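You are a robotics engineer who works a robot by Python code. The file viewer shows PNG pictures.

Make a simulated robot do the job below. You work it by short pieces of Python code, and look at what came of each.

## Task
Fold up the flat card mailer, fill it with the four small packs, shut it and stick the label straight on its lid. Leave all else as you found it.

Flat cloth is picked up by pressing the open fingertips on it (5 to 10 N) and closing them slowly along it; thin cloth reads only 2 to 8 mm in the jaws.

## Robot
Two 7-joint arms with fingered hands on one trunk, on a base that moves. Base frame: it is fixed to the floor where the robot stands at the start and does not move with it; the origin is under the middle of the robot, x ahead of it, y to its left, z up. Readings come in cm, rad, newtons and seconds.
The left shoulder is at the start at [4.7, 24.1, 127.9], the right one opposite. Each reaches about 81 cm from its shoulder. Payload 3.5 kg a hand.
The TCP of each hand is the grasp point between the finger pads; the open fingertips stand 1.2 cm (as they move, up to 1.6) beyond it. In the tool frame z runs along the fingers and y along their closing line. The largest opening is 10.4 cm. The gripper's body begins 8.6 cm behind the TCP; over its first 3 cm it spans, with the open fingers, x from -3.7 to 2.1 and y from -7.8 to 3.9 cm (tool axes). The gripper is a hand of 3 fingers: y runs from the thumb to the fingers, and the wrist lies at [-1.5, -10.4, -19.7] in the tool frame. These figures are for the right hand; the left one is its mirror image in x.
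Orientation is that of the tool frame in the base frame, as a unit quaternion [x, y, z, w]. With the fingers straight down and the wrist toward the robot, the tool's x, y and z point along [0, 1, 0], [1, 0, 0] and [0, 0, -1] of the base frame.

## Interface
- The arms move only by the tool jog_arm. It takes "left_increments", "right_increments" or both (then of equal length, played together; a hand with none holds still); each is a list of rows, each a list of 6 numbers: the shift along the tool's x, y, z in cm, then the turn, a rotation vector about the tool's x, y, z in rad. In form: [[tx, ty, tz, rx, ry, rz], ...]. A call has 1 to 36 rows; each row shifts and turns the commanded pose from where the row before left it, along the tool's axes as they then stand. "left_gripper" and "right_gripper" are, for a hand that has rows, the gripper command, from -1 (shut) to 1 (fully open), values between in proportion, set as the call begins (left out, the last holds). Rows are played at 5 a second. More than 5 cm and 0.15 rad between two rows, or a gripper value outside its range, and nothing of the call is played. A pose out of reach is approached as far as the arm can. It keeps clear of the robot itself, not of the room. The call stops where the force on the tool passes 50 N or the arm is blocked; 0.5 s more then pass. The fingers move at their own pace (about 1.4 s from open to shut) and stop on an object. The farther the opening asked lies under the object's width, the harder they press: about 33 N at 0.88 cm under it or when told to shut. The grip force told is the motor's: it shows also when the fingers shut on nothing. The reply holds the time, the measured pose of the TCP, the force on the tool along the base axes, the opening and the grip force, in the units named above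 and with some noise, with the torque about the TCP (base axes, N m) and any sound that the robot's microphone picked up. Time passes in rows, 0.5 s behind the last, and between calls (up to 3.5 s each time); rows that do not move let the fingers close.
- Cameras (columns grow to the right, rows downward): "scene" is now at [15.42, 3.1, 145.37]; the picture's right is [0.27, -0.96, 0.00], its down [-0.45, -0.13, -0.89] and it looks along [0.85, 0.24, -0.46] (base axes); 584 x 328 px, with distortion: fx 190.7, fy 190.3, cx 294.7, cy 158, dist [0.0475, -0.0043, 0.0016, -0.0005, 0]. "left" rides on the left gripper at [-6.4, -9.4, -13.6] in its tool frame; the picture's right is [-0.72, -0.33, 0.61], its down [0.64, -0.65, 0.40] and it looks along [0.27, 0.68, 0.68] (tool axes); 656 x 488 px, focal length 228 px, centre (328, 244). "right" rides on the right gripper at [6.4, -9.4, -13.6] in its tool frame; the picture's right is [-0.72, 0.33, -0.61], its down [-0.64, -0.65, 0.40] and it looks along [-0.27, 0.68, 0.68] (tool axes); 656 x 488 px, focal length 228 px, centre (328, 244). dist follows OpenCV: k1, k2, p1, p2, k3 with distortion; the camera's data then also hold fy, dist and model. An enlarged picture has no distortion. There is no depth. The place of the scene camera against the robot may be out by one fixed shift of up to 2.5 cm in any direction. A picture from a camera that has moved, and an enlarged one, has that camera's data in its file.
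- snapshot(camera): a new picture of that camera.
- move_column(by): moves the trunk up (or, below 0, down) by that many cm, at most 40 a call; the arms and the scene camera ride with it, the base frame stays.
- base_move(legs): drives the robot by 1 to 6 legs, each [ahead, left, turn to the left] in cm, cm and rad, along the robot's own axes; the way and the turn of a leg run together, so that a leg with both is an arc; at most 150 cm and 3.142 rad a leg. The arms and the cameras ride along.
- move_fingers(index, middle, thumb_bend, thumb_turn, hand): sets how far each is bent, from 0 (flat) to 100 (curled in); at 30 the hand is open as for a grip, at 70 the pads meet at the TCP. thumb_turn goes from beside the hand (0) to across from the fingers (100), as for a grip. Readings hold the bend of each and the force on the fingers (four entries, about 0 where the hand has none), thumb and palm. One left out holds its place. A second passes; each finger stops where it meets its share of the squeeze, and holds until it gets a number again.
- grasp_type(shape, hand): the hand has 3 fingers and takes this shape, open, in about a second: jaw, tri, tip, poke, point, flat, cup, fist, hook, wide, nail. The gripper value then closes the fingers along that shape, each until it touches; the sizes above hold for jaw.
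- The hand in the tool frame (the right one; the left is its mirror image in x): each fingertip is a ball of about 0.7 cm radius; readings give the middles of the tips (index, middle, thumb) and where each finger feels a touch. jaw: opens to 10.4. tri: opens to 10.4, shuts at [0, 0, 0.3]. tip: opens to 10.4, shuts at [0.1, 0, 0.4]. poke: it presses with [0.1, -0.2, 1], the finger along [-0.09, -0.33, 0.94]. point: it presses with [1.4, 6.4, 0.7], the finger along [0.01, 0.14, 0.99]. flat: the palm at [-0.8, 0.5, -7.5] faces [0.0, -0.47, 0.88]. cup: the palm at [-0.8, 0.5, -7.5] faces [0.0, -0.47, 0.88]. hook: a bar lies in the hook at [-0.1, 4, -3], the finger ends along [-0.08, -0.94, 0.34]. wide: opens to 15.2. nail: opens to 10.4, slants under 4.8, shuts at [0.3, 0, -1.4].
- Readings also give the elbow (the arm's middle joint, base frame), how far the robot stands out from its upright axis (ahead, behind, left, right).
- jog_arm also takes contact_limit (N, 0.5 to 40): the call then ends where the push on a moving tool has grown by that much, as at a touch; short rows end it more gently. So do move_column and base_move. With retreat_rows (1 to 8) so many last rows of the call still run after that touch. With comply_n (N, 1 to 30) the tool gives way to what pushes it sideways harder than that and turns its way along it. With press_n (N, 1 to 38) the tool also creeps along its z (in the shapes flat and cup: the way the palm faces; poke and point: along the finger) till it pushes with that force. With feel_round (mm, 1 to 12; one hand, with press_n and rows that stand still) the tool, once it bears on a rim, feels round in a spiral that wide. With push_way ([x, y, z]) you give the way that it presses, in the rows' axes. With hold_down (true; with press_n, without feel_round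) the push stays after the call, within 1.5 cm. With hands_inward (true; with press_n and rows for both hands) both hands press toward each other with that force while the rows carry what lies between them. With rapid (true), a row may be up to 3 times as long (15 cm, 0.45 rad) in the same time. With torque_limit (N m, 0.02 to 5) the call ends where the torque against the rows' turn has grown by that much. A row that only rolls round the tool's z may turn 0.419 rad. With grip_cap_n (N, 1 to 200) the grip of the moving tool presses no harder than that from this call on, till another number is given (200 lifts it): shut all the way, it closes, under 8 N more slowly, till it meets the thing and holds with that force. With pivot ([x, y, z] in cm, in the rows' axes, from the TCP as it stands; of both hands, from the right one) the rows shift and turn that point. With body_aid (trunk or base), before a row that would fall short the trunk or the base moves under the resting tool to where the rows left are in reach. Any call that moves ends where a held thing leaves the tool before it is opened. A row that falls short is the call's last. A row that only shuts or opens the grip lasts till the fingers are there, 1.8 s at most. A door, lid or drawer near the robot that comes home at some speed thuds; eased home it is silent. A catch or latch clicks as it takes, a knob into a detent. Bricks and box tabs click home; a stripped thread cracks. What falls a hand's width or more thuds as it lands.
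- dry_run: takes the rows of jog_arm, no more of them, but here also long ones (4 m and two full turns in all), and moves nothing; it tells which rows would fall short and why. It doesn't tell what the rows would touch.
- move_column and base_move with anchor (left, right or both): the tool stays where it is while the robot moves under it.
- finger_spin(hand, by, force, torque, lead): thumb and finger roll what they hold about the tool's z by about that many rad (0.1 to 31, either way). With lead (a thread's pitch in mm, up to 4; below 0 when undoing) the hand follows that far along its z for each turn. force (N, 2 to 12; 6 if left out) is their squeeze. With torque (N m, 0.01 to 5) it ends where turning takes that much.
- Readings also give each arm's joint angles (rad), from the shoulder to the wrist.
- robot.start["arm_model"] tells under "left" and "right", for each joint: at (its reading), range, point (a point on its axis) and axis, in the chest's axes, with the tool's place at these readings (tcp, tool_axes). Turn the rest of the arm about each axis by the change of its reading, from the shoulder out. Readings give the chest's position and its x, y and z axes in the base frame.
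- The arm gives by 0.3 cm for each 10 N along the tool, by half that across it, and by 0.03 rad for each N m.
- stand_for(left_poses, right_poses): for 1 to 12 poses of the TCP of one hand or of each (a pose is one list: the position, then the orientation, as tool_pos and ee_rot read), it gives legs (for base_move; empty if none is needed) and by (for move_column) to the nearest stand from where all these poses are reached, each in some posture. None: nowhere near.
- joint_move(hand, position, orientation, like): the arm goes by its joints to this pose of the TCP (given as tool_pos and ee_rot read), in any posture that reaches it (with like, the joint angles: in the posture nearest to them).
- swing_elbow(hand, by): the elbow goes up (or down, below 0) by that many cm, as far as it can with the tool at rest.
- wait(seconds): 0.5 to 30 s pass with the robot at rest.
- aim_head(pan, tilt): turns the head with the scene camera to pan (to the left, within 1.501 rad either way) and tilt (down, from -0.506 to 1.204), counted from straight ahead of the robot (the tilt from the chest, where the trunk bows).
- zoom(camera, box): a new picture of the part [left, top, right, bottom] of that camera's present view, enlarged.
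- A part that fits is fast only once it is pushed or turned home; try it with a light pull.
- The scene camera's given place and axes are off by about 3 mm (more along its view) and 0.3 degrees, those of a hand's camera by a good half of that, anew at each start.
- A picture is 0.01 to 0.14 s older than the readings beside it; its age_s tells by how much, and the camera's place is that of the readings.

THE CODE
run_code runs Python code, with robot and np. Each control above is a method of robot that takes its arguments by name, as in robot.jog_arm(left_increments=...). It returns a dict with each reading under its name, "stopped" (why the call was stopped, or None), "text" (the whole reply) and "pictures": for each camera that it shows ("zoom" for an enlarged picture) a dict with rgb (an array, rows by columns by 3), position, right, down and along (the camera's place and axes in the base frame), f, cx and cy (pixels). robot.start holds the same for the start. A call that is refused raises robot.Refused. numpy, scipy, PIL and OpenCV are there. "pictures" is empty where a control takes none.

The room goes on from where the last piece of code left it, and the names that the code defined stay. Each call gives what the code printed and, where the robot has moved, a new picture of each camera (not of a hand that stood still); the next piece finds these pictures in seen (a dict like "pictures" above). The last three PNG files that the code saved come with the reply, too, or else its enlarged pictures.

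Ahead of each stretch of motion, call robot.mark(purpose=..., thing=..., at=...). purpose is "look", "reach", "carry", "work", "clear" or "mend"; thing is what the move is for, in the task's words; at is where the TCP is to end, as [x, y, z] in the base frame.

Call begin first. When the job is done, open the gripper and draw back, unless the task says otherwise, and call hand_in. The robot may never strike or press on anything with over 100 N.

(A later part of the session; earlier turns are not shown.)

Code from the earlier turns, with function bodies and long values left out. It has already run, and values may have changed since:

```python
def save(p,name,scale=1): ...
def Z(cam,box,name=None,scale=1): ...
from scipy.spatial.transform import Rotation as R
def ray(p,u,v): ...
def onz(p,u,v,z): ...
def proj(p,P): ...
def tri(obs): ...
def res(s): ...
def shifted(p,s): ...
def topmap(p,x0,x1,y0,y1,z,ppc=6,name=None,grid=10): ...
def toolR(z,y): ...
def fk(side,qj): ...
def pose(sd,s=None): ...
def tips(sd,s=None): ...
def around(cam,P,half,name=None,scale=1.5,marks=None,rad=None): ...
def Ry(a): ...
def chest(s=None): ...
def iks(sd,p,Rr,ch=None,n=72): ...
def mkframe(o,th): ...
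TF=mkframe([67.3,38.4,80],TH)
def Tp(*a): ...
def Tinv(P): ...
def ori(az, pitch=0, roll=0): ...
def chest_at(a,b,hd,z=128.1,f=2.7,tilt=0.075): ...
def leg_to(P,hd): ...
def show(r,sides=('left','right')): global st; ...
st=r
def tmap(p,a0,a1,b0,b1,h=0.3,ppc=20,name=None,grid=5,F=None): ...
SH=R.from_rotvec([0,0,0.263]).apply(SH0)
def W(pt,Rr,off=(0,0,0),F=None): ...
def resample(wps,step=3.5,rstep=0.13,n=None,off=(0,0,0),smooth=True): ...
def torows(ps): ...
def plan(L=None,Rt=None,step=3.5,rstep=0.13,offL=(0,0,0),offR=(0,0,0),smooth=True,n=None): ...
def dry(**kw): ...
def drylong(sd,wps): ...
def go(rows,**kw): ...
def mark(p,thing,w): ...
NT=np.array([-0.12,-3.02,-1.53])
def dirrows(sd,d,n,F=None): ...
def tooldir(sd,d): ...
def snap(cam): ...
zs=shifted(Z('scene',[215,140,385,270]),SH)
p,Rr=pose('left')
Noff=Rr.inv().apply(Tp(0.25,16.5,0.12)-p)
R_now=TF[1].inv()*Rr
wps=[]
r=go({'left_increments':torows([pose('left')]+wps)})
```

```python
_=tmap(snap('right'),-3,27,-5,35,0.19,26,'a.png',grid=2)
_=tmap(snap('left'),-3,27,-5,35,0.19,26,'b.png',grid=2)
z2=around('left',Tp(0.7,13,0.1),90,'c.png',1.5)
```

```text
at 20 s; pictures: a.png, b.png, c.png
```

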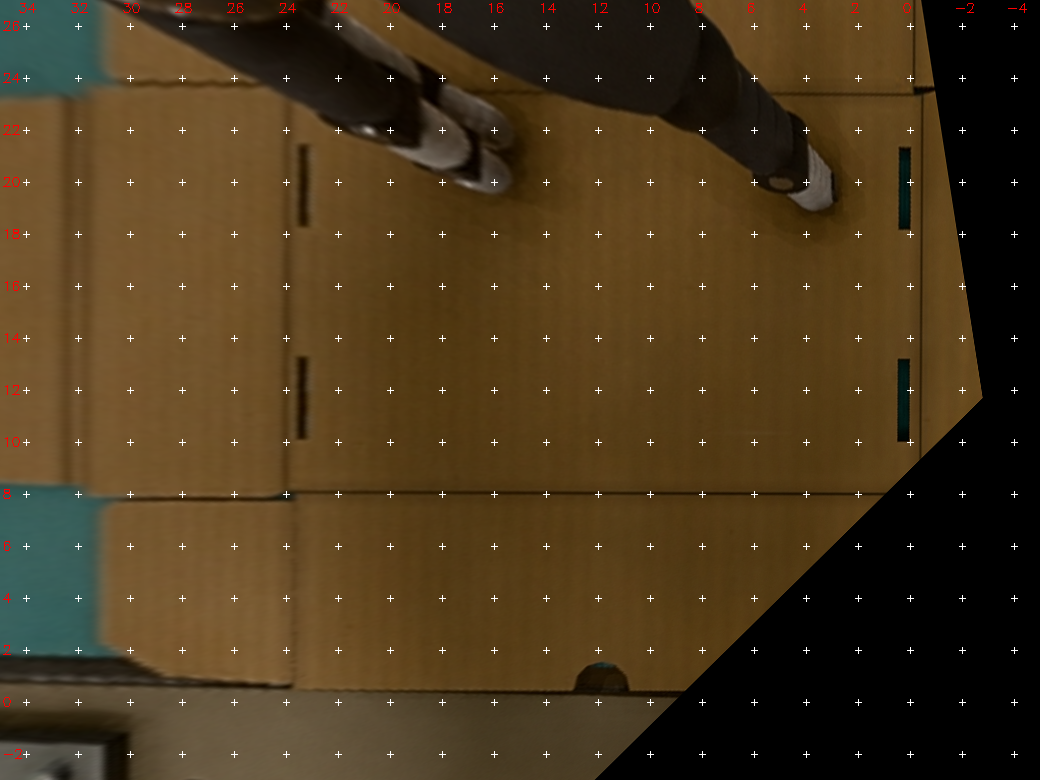

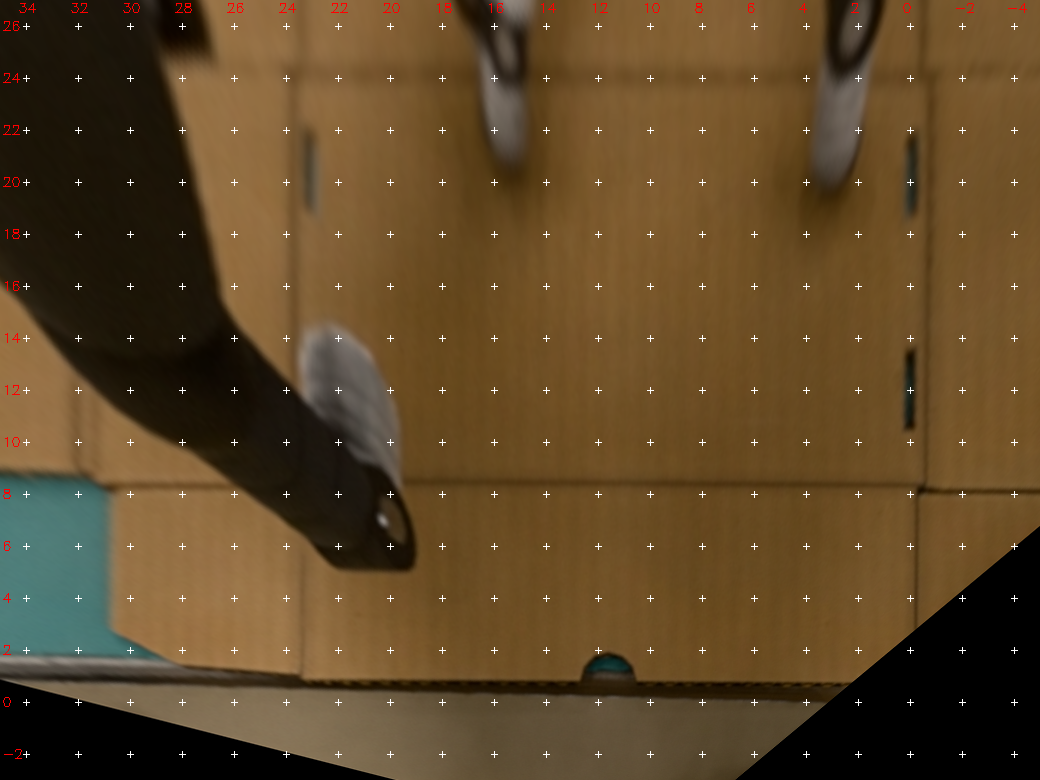

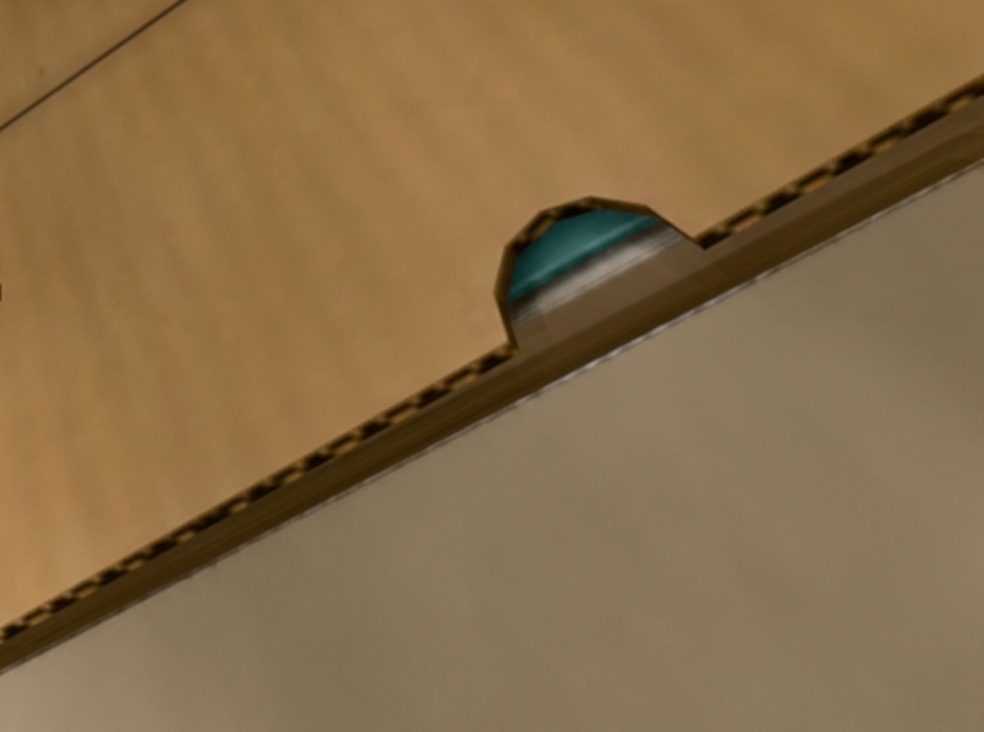

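```python
mark('mend','hold the mailer base harder',pose('right'))
r=go({'right_increments':[[0]*6]*3},press_n=17,hold_down=True)
wl=W([-0.75,16.5,1.25],ori(0,8),NT)
mark('mend','edge of the front wall',wl)
r=go(plan(L=[W([-0.3,16.5,3.6],ori(0,14),NT),wl],offL=NT,step=1.5))
r=go({'left_increments':[[0]*6]*3+dirrows('left',[0.85,0,0],4)},press_n=2.5,push_way=tooldir('left',[0,0,-1]));print(r['left_fingertips'])
z2=around('right',tips('left')[2],45,'b.png',1.5)
```

```text
t 21.1 stopped: None
  + left_mean force [0.12, -0.17, -0.02]
  + right_mean force [-0.53, -2.53, 14.14]
  + right_still pressing with 17
  + right_touch [None, [-0.85, 6.04, 1.16], [0.01, -6.15, 0.84]]
  + right joints allow a turn about the tool's z of [0.0, 0.0]
  right T [19.94  9.53  1.28] F [-1.1 -4.7 17.9] w 10.34 g 0.2 jaw [30.0, 31.0, 29.0, 97.0] ff [0.0, 15.5, 0.0, 0.0, 2.0, 0.0]
     tips [[19.91, 15.37, 1.22], [21.48, 15.21, 1.06], [19.42, 3.57, 0.97]] elb [ 18. -23.  38.] q [ 1.36  0.12 -2.15  1.01 -1.77  0.24 -2.82]
t 23.3 stopped: None
  + right_still pressing with 17
  + right_touch [None, [-0.89, 6.07, 1.1], [-0.02, -5.87, 0.83]]
  + left joints allow a turn about the tool's z of [3.316, -0.698]
  left T [ 2.59 16.79  0.1 ] F [-0.1  0.4 -0.5] w 4.33 g 0.1 nail [62.0, 93.0, 41.0, 100.0] ff [0.0, 0.0, 0.0, 0.0, 0.1, 0.0]
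     tips [[5.28, 16.76, 1.88], [1.57, 17.7, 4.61], [-0.56, 16.61, 1.18]] elb [-37.  13.  20.] q [ 0.12  0.45 -0.42  1.73  0.59 -0.81 -0.23]
t 25.2 stopped: None
  + left_touch [None, None, [0.23, -2.85, -0.7]]
  + right_still pressing with 17
  + right_touch [None, [-0.78, 6.21, 1.11], [0.08, -6.11, 0.71]]
  + left joints allow a turn about the tool's z of [3.142, -0.698]
  left T [ 3.18 16.69 -0.14] F [-5.6 -0.5  5.6] w 4.44 g 0.0 nail [62.0, 93.0, 39.0, 100.0] ff [0.1, 0.0, 0.0, 0.0, 8.0, 0.0]
     tips [[5.88, 16.66, 1.63], [2.18, 17.6, 4.37], [-0.04, 16.62, 0.91]] elb [-37.  13.  20.] q [ 0.15  0.43 -0.43  1.7   0.58 -0.81 -0.23]
[[-0.04, 2.92, -1.38], [0.89, -0.37, -4.61], [-0.08, -3.04, -1.48]]
at 27 s; pictures: scene, right, left, b.png
```

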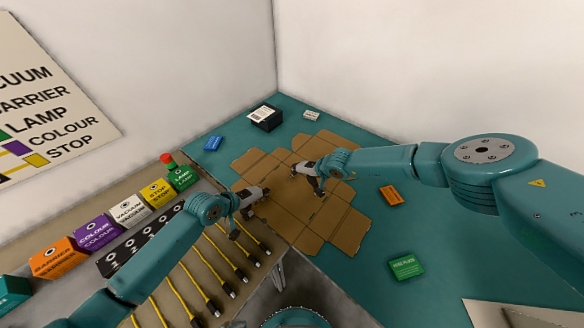

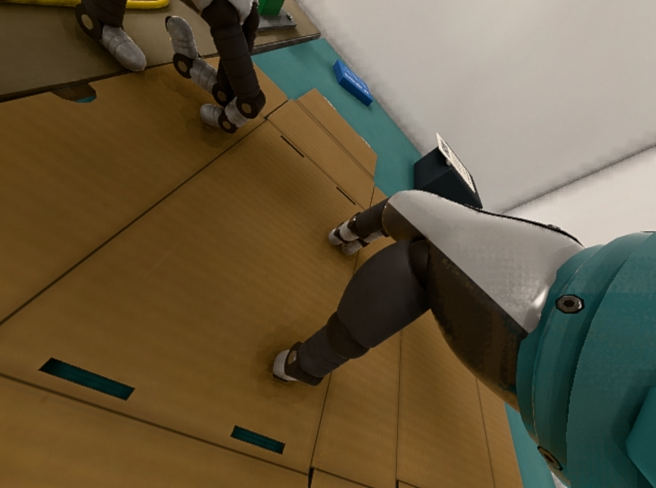

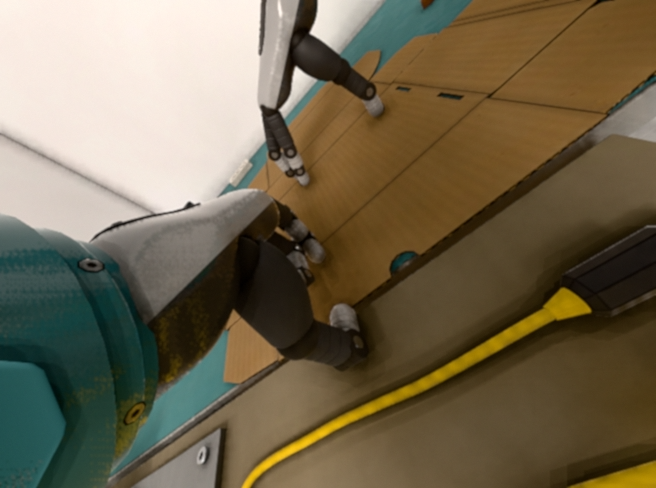

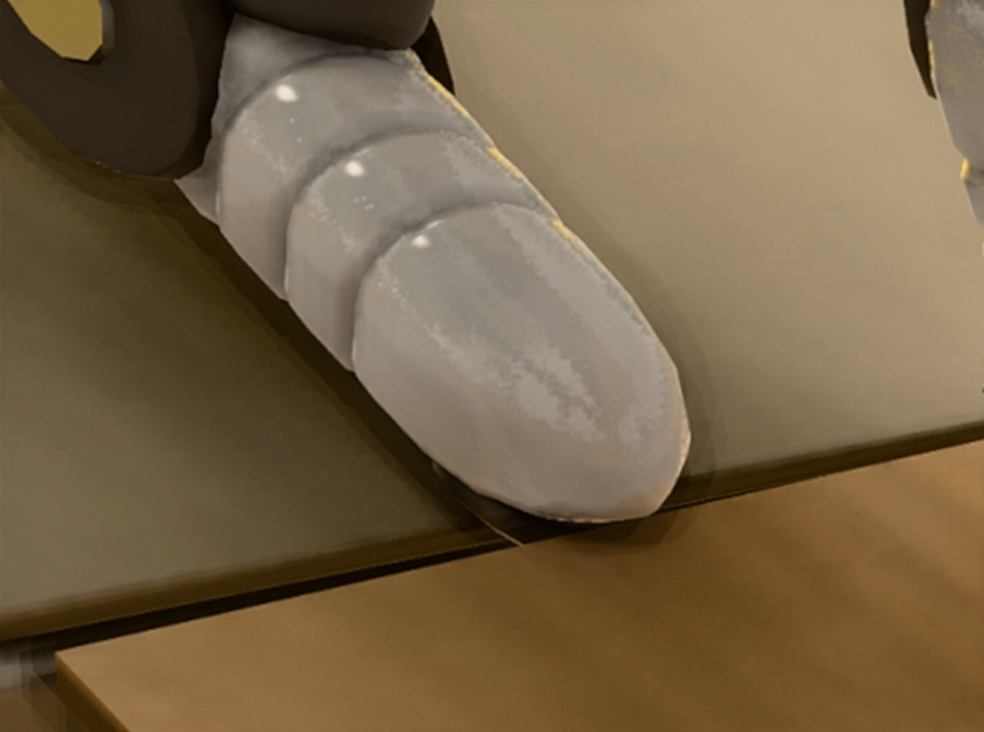

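```python
def rel(sd,ds,F=None):
    # world-relative offsets (table frame), optional extra rotation about a tool point
    p,Rr=pose(sd);F=F or TF
    return [(p+F[1].apply(np.array(d,float)),Rr) for d in ds]
wps=rel('left',[[0.06,0,0.25],[0.14,0,0.6],[0.24,0,1.1],[0.38,0,1.6]])
mark('work','fold up the front wall',wps[-1])
r=go({'left_increments':torows([pose('left')]+wps)});print(r['left_fingertips'])
z2=around('right',tips('left')[2],70,'b.png',1.5)
```

```text
t 28.9 stopped: None
  + left_touch [None, None, [0.24, -2.64, -0.58]]
  + right_still pressing with 17
  + right_touch [None, [-0.83, 6.24, 1.1], [0.38, -6.28, 0.73]]
  + left joints allow a turn about the tool's z of [3.316, -0.698]
  left T [ 3.3  16.76  0.8 ] F [-6.9  1.5 -2.3] w 4.42 g 0.1 nail [62.0, 93.0, 40.0, 100.0] ff [0.1, 0.0, 0.1, 0.0, 7.5, 0.1]
     tips [[6.01, 16.73, 2.56], [2.31, 17.66, 5.32], [-0.01, 16.61, 1.75]] elb [-37.  13.  20.] q [ 0.15  0.43 -0.42  1.73  0.58 -0.85 -0.21]
[[-0.04, 2.92, -1.38], [0.89, -0.37, -4.61], [-0.14, -3.15, -1.39]]
at 30 s; pictures: scene, left, b.png
```

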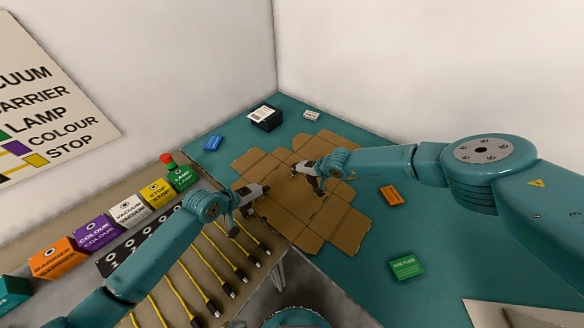

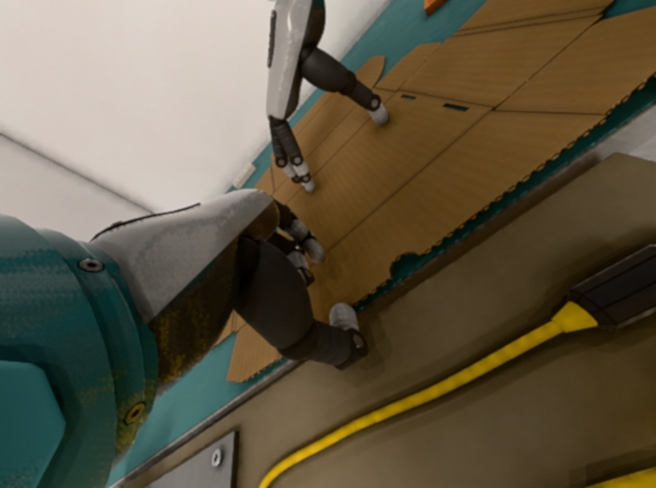

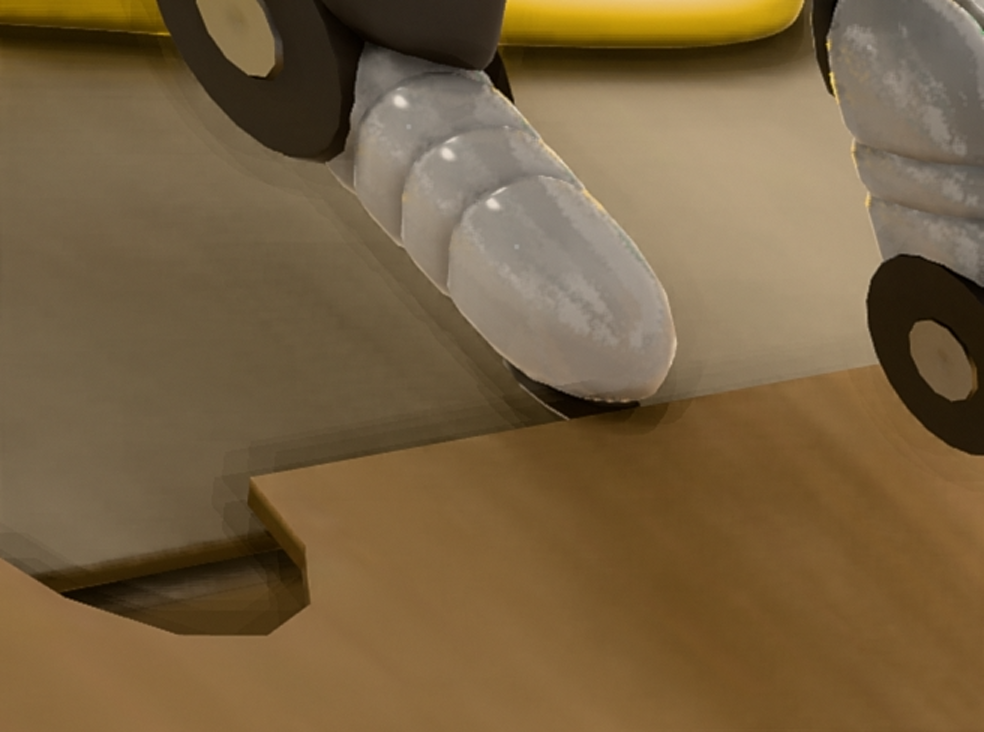

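```python
def arcrel(sd,hinge,axis,pt,degs,shrink=0,dpitch=0):
    # moves the point pt (table frame, rides with the tool) round the hinge; orientation changes by dpitch (deg, about axis) in all
    p,Rr=pose(sd);off=Rr.inv().apply(Tp(pt)-p);hinge=np.array(hinge,float);axis=np.array(axis,float)
    v=np.array(pt,float)-hinge;va=axis*(v@axis);vr=v-va;L=np.linalg.norm(vr);Rn=TF[1].inv()*Rr;out=[]
    for d in degs:
        f=d/degs[-1]
        out.append(W(hinge+va+R.from_rotvec(axis*np.radians(d)).apply(vr)*(L-shrink*f)/L,R.from_rotvec(axis*np.radians(dpitch*f))*Rn,off))
    return out
def run(sd,wps,**kw): return go({sd+'_increments':torows([pose(sd)]+list(wps))},**kw)
wps=arcrel('left',[8.2,16.6,0.1],[0,1,0],[0.61,16.6,1.02],[3,6,9,12,15],shrink=0.2)
mark('work','fold up the front wall',wps[-1])
r=run('left',wps+wps[-1:]*2);print(r['left_fingertips'])
z2=around('right',tips('left')[2],70,'b.png',1.5)
```

```text
t 33.2 stopped: None
  + left_mean force [0.02, 0.19, -0.05]
  + right_mean force [3.03, -0.51, 16.44]
  + right_still pressing with 17
  + right_touch [None, [-0.87, 6.19, 1.13], [0.34, -6.38, 0.77]]
  + left joints allow a turn about the tool's z of [3.316, -0.698]
  left T [ 4.66 16.71  3.07] F [-0.8 -0.6  0.3] w 4.31 g 0.1 nail [62.0, 93.0, 41.0, 100.0] ff [0.0, 0.1, 0.0, 0.0, 0.0, 0.0]
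     tips [[7.35, 16.68, 4.84], [3.64, 17.61, 7.58], [1.52, 16.64, 4.09]] elb [-36.  13.  20.] q [ 0.18  0.43 -0.42  1.78  0.56 -0.91 -0.18]
[[-0.04, 2.92, -1.38], [0.89, -0.37, -4.61], [-0.06, -2.96, -1.45]]
at 35 s; pictures: scene, left, b.png
```

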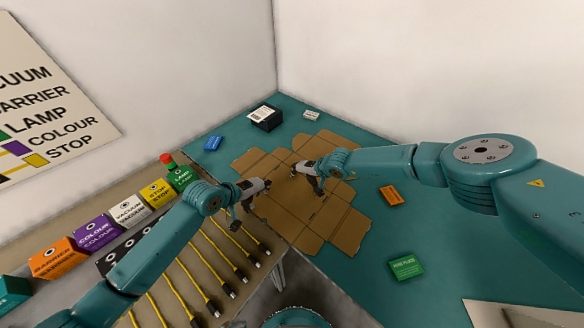

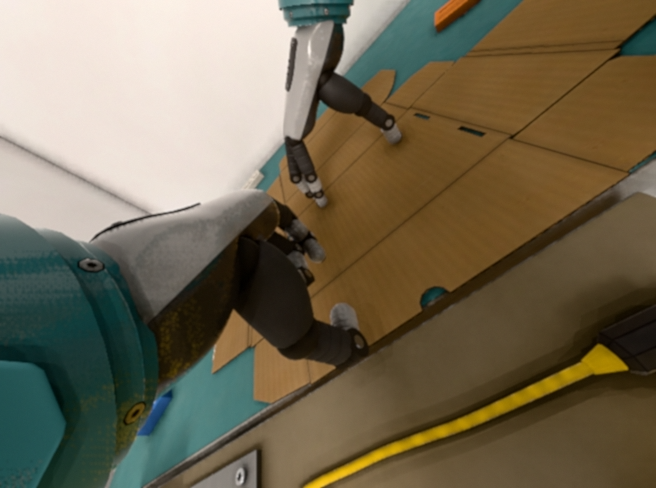

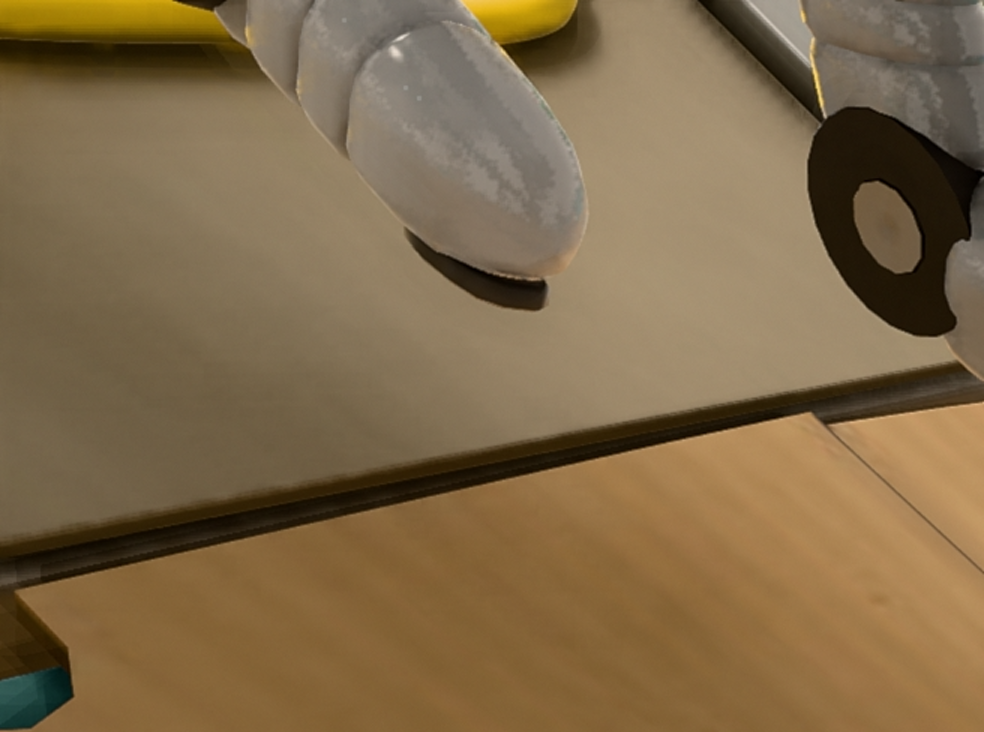

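```python
wl=W([-4.2,-1.7,2.5],ori(-12,25),NT)
mark('mend','front wall of the mailer, from below at the table edge',wl)
rows=plan(L=[W([-3.5,9,5],ori(-6,18),NT),wl],offL=NT,step=3);dry(**rows)
r=go(rows)
mark('mend','drag the blank over the table edge',rel('right',[[-3.1,-2.8,0]])[0])
r=go({'right_increments':dirrows('right',[-3.1,-2.8,0],7)+[[0]*6]},press_n=12,hold_down=True)
zs=shifted(Z('scene',[215,140,405,280]),SH);_=tmap(zs,-8,27,-12,32,0.19,24,'b.png',grid=2)
```

```text
DRY: every row is in reach
left fingertips at the last pose, as now bent (base frame): [[67.2, 35.5, 84.8], [64.0, 38.6, 86.4], [62.6, 38.3, 82.4]]
t 37.6 stopped: None
  + right_still pressing with 17
  + right_touch [None, [-0.83, 6.25, 1.13], [0.37, -6.33, 0.86]]
  + left joints allow a turn about the tool's z of [4.363, -0.524]
  left T [-1.17 -2.24  2.3 ] F [-0.7 -0.1  0.2] w 4.31 g 0.0 nail [62.0, 93.0, 41.0, 100.0] ff [0.0, 0.0, 0.0, 0.0, 0.0, 0.0]
     tips [[0.85, -2.72, 4.78], [-3.2, -0.9, 6.33], [-4.4, -1.61, 2.38]] elb [-46.   5.  20.] q [-0.26  0.38 -0.59  2.02  0.39 -0.46 -0.32]
t 40.0 stopped: None
  + right_still pressing with 12
  + right_touch [None, [-0.93, 6.11, 1.22], [0.49, -6.02, 0.89]]
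  + right joints allow a turn about the tool's z of [1.92, 0.0]
  right T [16.77  6.79  1.25] F [ 3.7  2.8 13.1] w 9.38 g 0.0 jaw [30.0, 30.0, 38.0, 97.0] ff [0.0, 8.3, 0.1, 0.0, 4.7, 0.0]
     tips [[16.73, 12.63, 1.12], [18.54, 12.55, 0.98], [16.14, 1.45, 0.94]] elb [ 19. -27.  37.] q [ 1.31  0.25 -2.02  1.28 -2.29  0.38 -2.42]
at 41 s; pictures: scene, right, left, b.png
```

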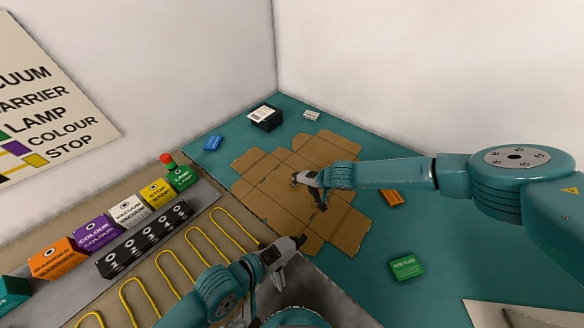

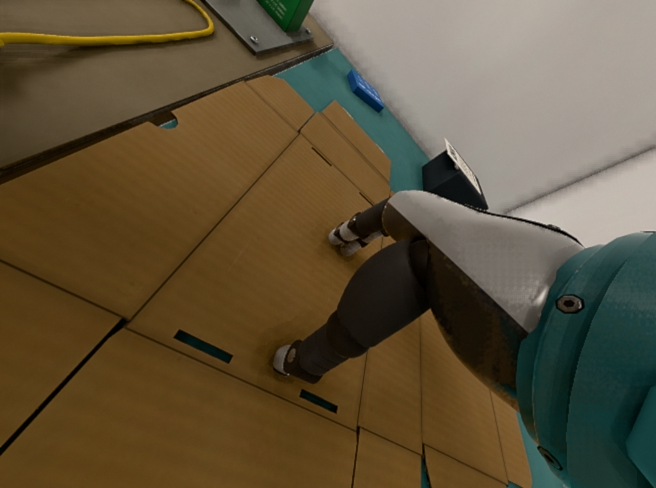

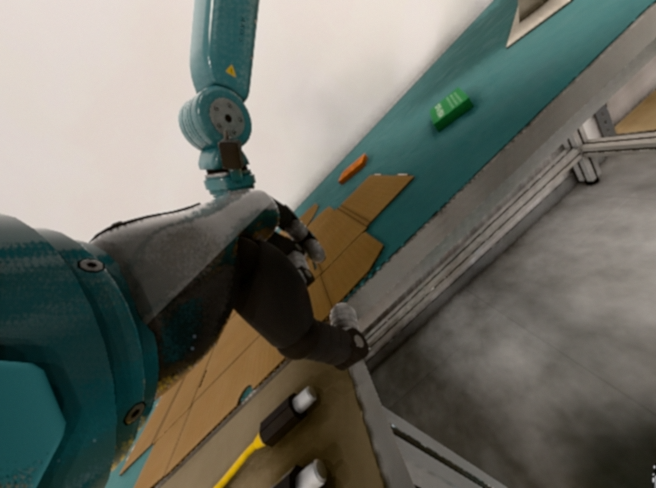

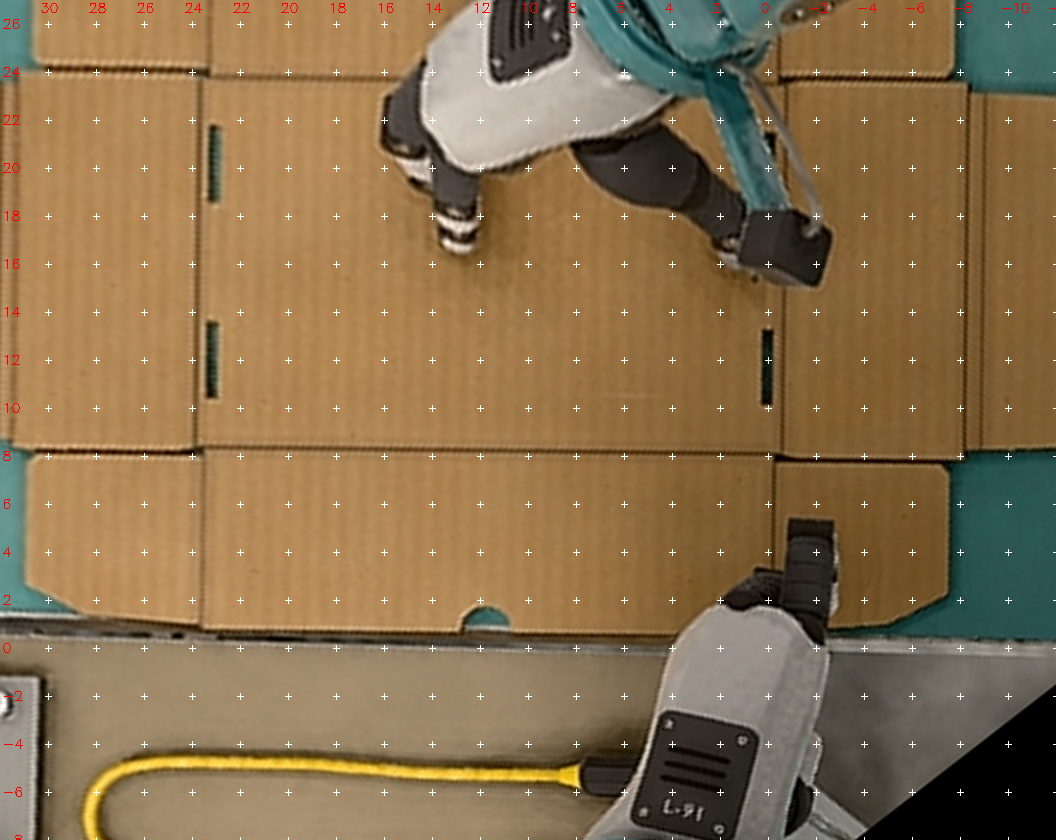

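```python
wr=W([19,10.3,1.6],ori(88,0))
mark('mend','hold the mailer base with the pads',wr)
r=go(plan(Rt=[W([17.5,8,2.0],ori(86,0)),W([19,10.3,2.2],ori(88,0))],step=1.5))
r=robot.move_fingers(index=8,middle=8,thumb_bend=8,hand='right');show(r,['right']);print(r['right_fingertips'])
T=tips('right');z=around('left',T[2],50,'a.png',1.5,T,0.7);z=around('scene',T.mean(0),50,'b.png',2,T,0.7);save(snap('right'),'c.png',1.5)
```

```text
t 43.3 stopped: None
  + right_touch [None, [-0.99, 6.36, 1.11], None]
  + right joints allow a turn about the tool's z of [0.0, 0.0]
  right T [18.7   9.47  1.52] F [0.3 0.1 1.8] w 9.92 g 0.0 jaw [30.0, 29.0, 33.0, 97.0] ff [0.1, 1.7, 0.0, 0.1, 0.1, 0.0]
     tips [[18.35, 15.3, 1.21], [20.16, 15.53, 1.05], [18.46, 3.47, 1.43]] elb [ 17. -22.  39.] q [ 1.41  0.07 -2.25  1.01 -1.5   0.23 -3.  ]
t 44.7 stopped: None
  + left_mean force [-0.11, 0.03, -0.26]
  + right_mean force [0.1, -0.13, 0.27]
  right T [18.67  9.46  1.49] F [ 0.3 -0.2  0. ] w 14.63 g 0.3 fingers [9.0, 8.0, 12.0, 100.0] ff [0.1, 0.0, 0.0, 0.1, 0.0, 0.0]
     tips [[18.05, 18.03, 2.69], [20.21, 18.93, 2.34], [18.39, 1.98, 2.18]] elb [ 17. -22.  39.] q [ 1.41  0.07 -2.25  1.01 -1.5   0.23 -3.  ]
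[[1.0, 8.52, -1.31], [-1.12, 9.52, -0.97], [-0.05, -7.49, -0.6]]
at 45 s; pictures: scene, right, a.png, b.png, c.png
```

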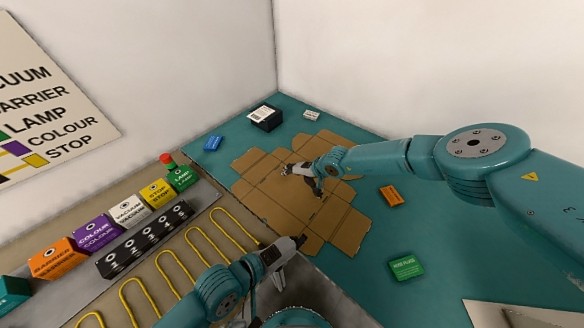

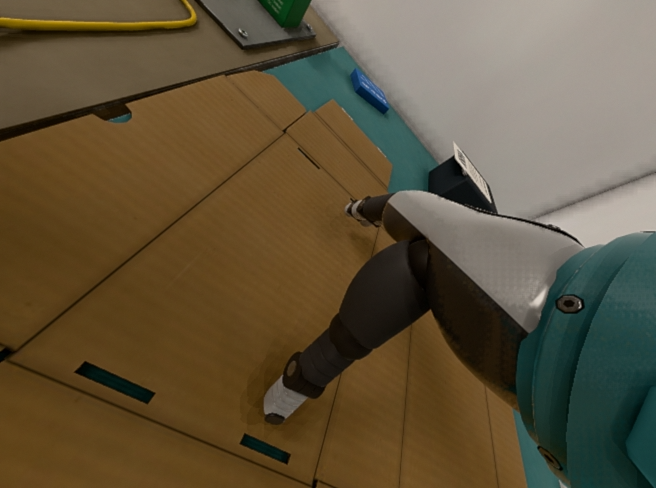

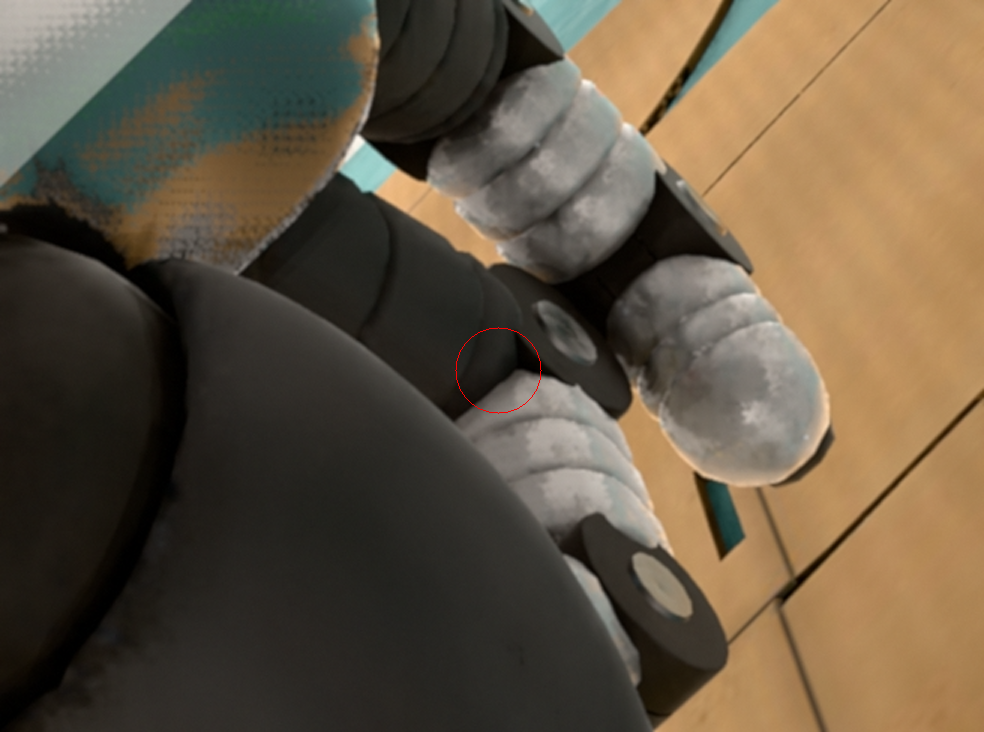

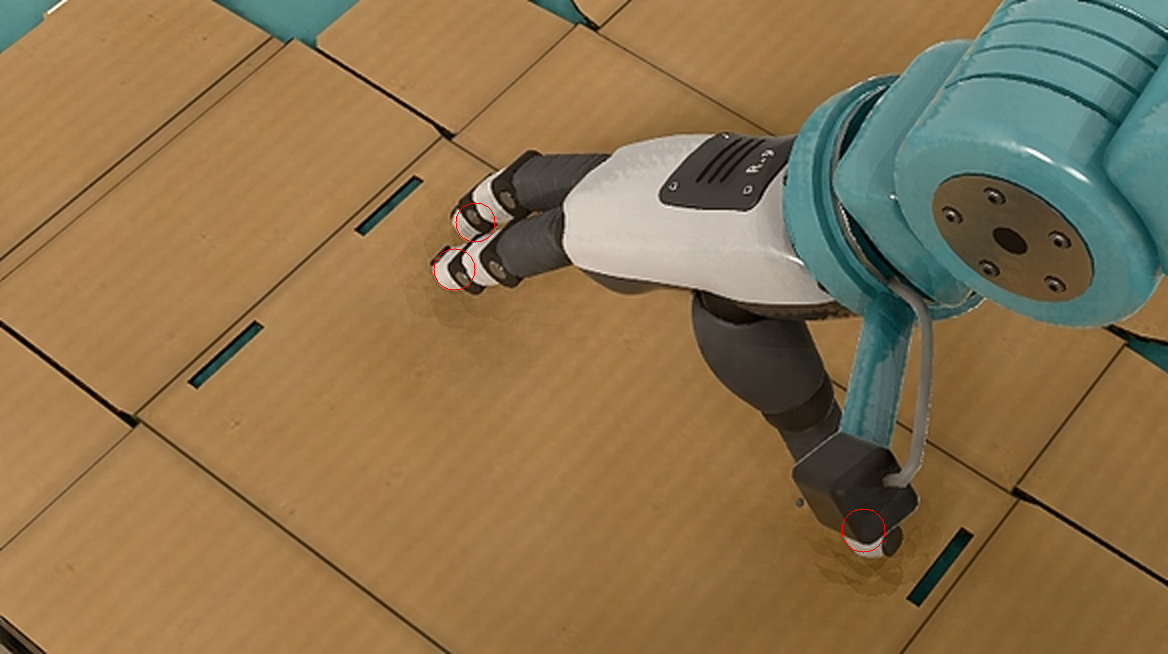

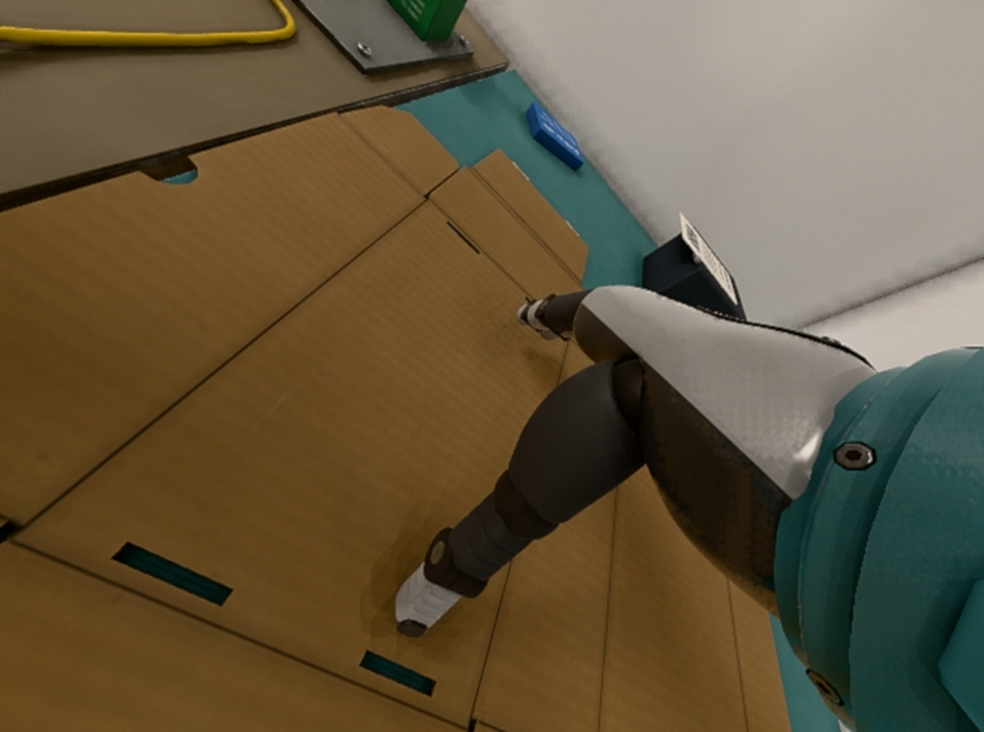

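```python
wr=W([18.5,9.0,0.55],ori(80,-0.5))
mark('mend','hold the mailer base with the pads',wr)
rows=plan(Rt=[wr],n=3);rows['right_increments']+=[[0]*6]*3
r=go(rows,press_n=10,hold_down=True);print(r['right_fingertips'])
```

```text
t 45.1 stopped: None
  + right_still pressing with 10
  + right hand out of reach, approached as far as the arm can row 1 (row 1: joint 7 at its end (1 is at the shoulder); short by 0.4 cm and 0.035 rad)
  + right joints allow a turn about the tool's z of [0.0, 0.0]
  right T [18.67  9.46  1.48] F [ 0.3  1.6 -0.3] w 14.58 g 0.1 fingers [9.0, 8.0, 12.0, 100.0] ff [0.0, 0.0, 0.1, 0.1, 0.0, 0.0]
     tips [[18.05, 17.98, 2.6], [20.21, 18.93, 2.33], [18.39, 1.98, 2.17]] elb [ 17. -22.  39.] q [ 1.41  0.07 -2.25  1.01 -1.5   0.23 -3.  ]
[[1.0, 8.47, -1.22], [-1.12, 9.52, -0.97], [-0.05, -7.49, -0.6]]
at 45 s; pictures: scene
```

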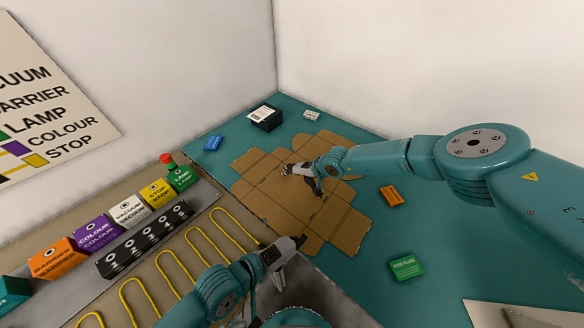

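```python
def fkw(sd,qj,s=None):
    cp,cR=chest(s);p,Rm,P,A=fk(sd,qj);return cp+cR@p,R.from_matrix(cR@Rm),cp+P@cR.T
q0=np.array(st['right_joint angles']);ft=np.array(st['right_fingertips'])
wr=W([18.5,9.3,2.2],ori(84,-0.5))
o,d=iks('right',*wr)
o=[x for x in o if x[0][5]<0 and abs(x[0][6])<1.5]
for x in sorted(o,key=lambda x:np.abs(x[0][:4]-q0[:4]).max())[:12:2]:
    path=[fkw('right',q0+(x[0]-q0)*t) for t in np.linspace(0,1,21)]
    tp=np.array([Tinv(p+Rr.apply(ft)) for p,Rr,_ in path])
    print(x[0],Tinv(x[1]).round(0),round(x[2],2),'tips z min/max',tp[...,2].min().round(1),tp[...,2].max().round(1),'a',tp[...,0].min().round(1),tp[...,0].max().round(1))
```

```text
[ 1.42  0.1  -2.22  1.1   1.26 -0.26  0.55] [ 18. -23.  40.] 0.34 tips z min/max 0.8 17.6 a 9.3 29.6
[ 1.39  0.12 -2.15  1.1   1.24 -0.31  0.5 ] [ 18. -23.  39.] 0.42 tips z min/max 1.2 18.1 a 9.3 30.0
[ 1.35  0.14 -2.06  1.1   1.21 -0.35  0.45] [ 18. -24.  38.] 0.5 tips z min/max 1.6 18.6 a 9.3 30.3
[ 1.31  0.16 -1.98  1.1   1.18 -0.4   0.4 ] [ 18. -25.  37.] 0.56 tips z min/max 2.1 19.0 a 9.2 30.6
[ 1.27  0.18 -1.9   1.1   1.15 -0.44  0.36] [ 18. -25.  36.] 0.58 tips z min/max 2.3 19.5 a 9.1 30.8
[ 1.18  0.2  -1.73  1.1   1.08 -0.53  0.27] [ 17. -26.  34.] 0.6 tips z min/max 2.3 20.3 a 8.8 31.1
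at 45 s; pictures: none, as the robot has not moved
```

```python
wu=W([18,7.5,7.5],ori(76,0))
rows=plan(Rt=[wu],step=2.0);dry(**rows)
wr=W([18.5,9.3,5.0],ori(84,-0.5))
o,d=iks('right',*wu);qa=min(o,key=lambda x:np.abs(x[0]-q0).max())[0];print(qa)
o,d=iks('right',*wr);o=[x for x in o if x[0][5]<0 and abs(x[0][6])<1.5]
body=np.vstack([ft,[[6.4,-9.4,-13.6],[0,5,-8],[0,-5,-8]]])
for x in sorted(o,key=lambda x:-x[2])[:8:2]:
    path=[fkw('right',qa+(x[0]-qa)*t) for t in np.linspace(0,1,41)]
    tp=np.array([Tinv(p+Rr.apply(body)) for p,Rr,_ in path])
    print(x[0],Tinv(x[1]).round(0),round(x[2],2),'min',tp.min((0,1)).round(1),'max',tp.max((0,1)).round(1))
```

```text
DRY: every row is in reach
right fingertips at the last pose, as now bent (base frame): [[90.8, 47.1, 88.7], [93.0, 46.9, 88.4], [83.0, 33.1, 88.1]]
[ 1.45  0.28 -2.    1.43 -2.29  0.56 -2.22]
[ 1.14  0.25 -1.56  1.2   1.   -0.67  0.24] [ 18. -28.  34.] 0.65 min [ 4.2 -1.   5.7] max [30.4 23.4 30.5]
[ 1.09  0.24 -1.48  1.2   0.96 -0.71  0.19] [ 17. -28.  33.] 0.65 min [ 4.  -0.8  5.7] max [30.7 23.9 30.9]
[ 1.04  0.24 -1.39  1.2   0.93 -0.75  0.15] [ 16. -28.  31.] 0.64 min [ 3.7 -0.6  5.7] max [31.  24.4 31.3]
[ 1.    0.23 -1.31  1.2   0.89 -0.79  0.1 ] [ 16. -28.  30.] 0.63 min [ 3.5 -0.4  5.7] max [31.2 24.9 31.7]
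at 45 s; pictures: scene
```

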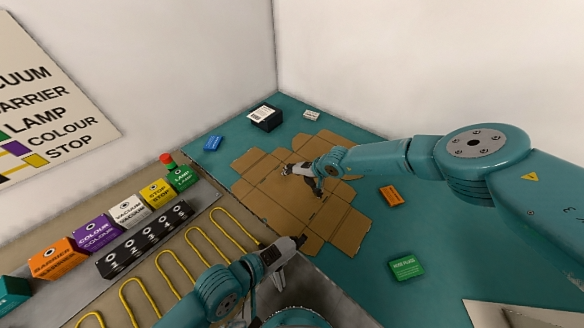

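```python
mark('mend','unwind the right wrist from its joint limit',wr)
r=go(rows)
r=robot.joint_move(hand='right',position=[float(x) for x in wr[0]],orientation=[float(x) for x in wr[1].as_quat()],like=[1.14,0.25,-1.56,1.2,1.0,-0.67,0.24]);show(r)
```

```text
t 46.4 stopped: None
  + right joints allow a turn about the tool's z of [1.92, -0.175]
  right T [18.06  7.66  7.42] F [ 0.5 -0.8 -0.3] w 14.59 g 0.1 fingers [9.0, 8.0, 12.0, 100.0] ff [0.0, 0.0, 0.1, 0.1, 0.0, 0.1]
     tips [[19.14, 16.15, 8.69], [21.34, 16.67, 8.3], [16.39, 0.36, 8.08]] elb [ 20. -27.  42.] q [ 1.47  0.27 -2.03  1.4  -2.23  0.53 -2.25]
t 50.6 stopped: None
  left T [-1.03 -2.15  2.39] F [-0.2 -0.2 -0.1] w 4.31 g 0.1 nail [62.0, 93.0, 41.0, 100.0] ff [0.1, 0.0, 0.0, 0.0, 0.1, 0.0]
     tips [[1.0, -2.62, 4.86], [-3.05, -0.81, 6.43], [-4.26, -1.52, 2.48]] elb [-46.   5.  20.] q [-0.26  0.39 -0.59  2.01  0.39 -0.46 -0.31]
  right T [18.53  9.23  5.04] F [0.5 0.7 0.3] w 14.7 g 0.1 fingers [8.0, 8.0, 12.0, 100.0] ff [0.0, 0.0, 0.0, 0.1, 0.0, 0.0]
     tips [[18.43, 17.92, 6.17], [20.63, 18.59, 5.88], [17.8, 1.78, 5.74]] elb [ 17. -28.  33.] q [ 1.11  0.25 -1.5   1.2   0.98 -0.7   0.2 ]
at 51 s; pictures: scene, right
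```

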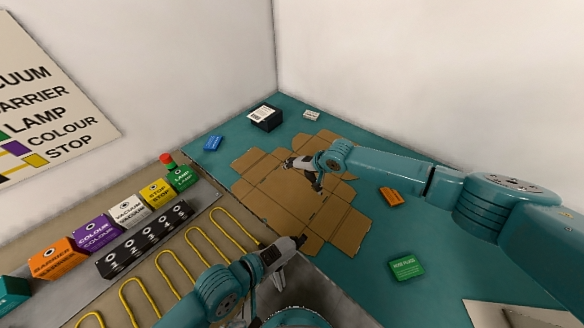

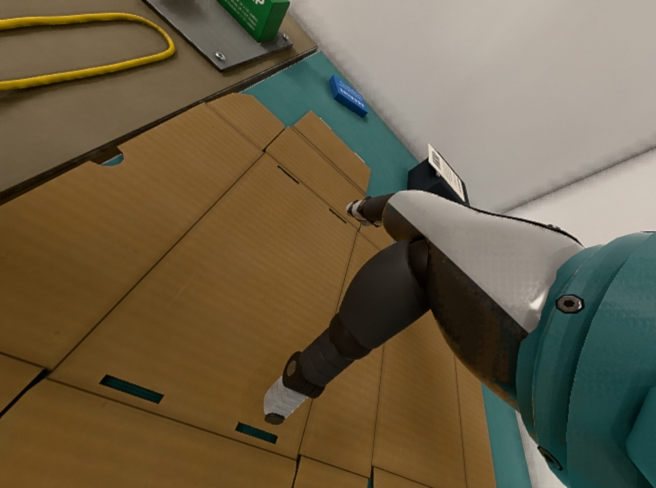

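```python
wr=W([18.5,9.3,0.45],ori(84,-1.5))
mark('reach','base of the mailer, to hold it',wr)
r=go(plan(Rt=[wr],step=1.4))
r=go({'right_increments':[[0]*6]*4},press_n=10,hold_down=True);print(r['right_fingertips'])
```

```text
t 51.8 stopped: None
  + right joints allow a turn about the tool's z of [1.571, 0.0]
  right T [18.48  9.37  0.48] F [-0.1 -0.6  0.6] w 14.73 g 0.0 fingers [8.0, 8.0, 12.0, 100.0] ff [0.0, 0.0, 0.0, 0.0, 0.1, 0.0]
     tips [[18.35, 18.07, 1.73], [20.58, 18.74, 1.26], [17.75, 1.93, 1.23]] elb [ 15. -27.  31.] q [ 1.04  0.17 -1.51  1.02  1.   -0.61  0.1 ]
t 53.0 stopped: None
  + left_mean force [0.24, -0.03, -0.22]
  + right_mean force [-1.03, -0.62, 6.17]
  + right_still pressing with 10
  + right_touch [None, [-0.99, 9.48, -0.54], [-0.92, -7.63, -0.19]]
  + right joints allow a turn about the tool's z of [1.571, 0.0]
  right T [18.5   9.39 -0.12] F [1.7 0.1 7.5] w 14.92 g 3.7 fingers [8.0, 8.0, 11.0, 100.0] ff [0.1, 3.2, 0.1, 0.0, 4.6, 0.1]
     tips [[18.36, 18.21, 1.06], [20.47, 18.76, 0.67], [18.56, 1.63, 0.8]] elb [ 15. -26.  31.] q [ 1.03  0.16 -1.51  0.99  1.   -0.59  0.09]
[[1.08, 8.73, -1.35], [-0.96, 9.51, -0.96], [-0.9, -7.72, -0.77]]
at 53 s; pictures: scene, right
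```

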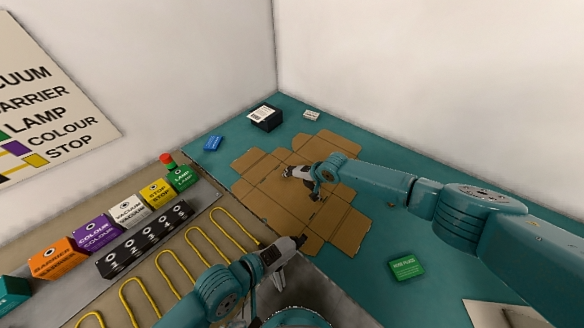

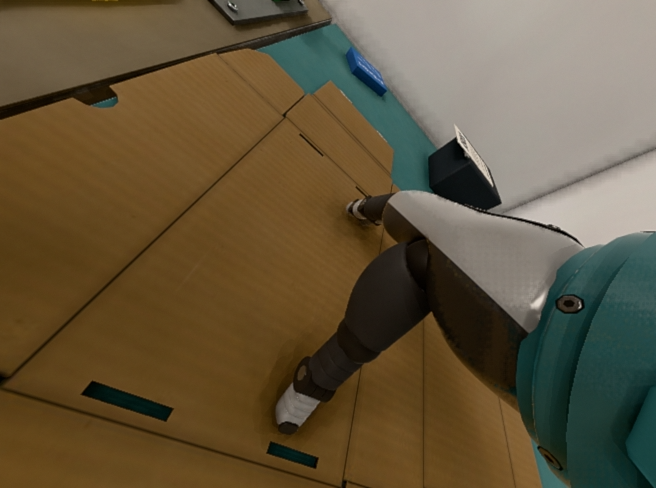

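```python
mark('work','drag the blank over the table edge',rel('right',[[-3.0,-2.9,0]])[0])
r=go({'right_increments':dirrows('right',[-3.0,-2.9,0],7)+[[0]*6]},press_n=9,hold_down=True);print(r['right_fingertips'])
zs=shifted(Z('scene',[215,140,405,280]),SH);_=tmap(zs,-8,27,-12,32,0.19,24,'b.png',grid=2)
```

```text
t 55.6 stopped: stopped in row 8 (right hand): the held thing left the tool; the commanded pose is now the measured one
  + right_touch [None, [-0.99, 9.38, -0.32], [-2.69, -7.16, -0.25]]
  + right joints allow a turn about the tool's z of [1.571, -0.175]
  + stopped in row 8 (right hand) the held thing left the tool; the commanded pose is now the measured one
  right T [15.66  6.84 -0.08] F [1.3 2.4 6.3] w 14.91 g 3.3 fingers [7.0, 8.0, 11.0, 100.0] ff [0.1, 4.7, 0.0, 0.0, 1.5, 0.0]
     tips [[15.52, 15.84, 1.57], [17.54, 16.09, 0.71], [17.58, -0.49, 0.95]] elb [ 15. -30.  29.] q [ 0.97  0.28 -1.49  1.26  0.77 -0.64  0.31]
[[1.06, 8.94, -1.62], [-0.91, 9.4, -0.74], [-2.68, -7.09, -1.03]]
at 56 s; pictures: scene, right, b.png
```

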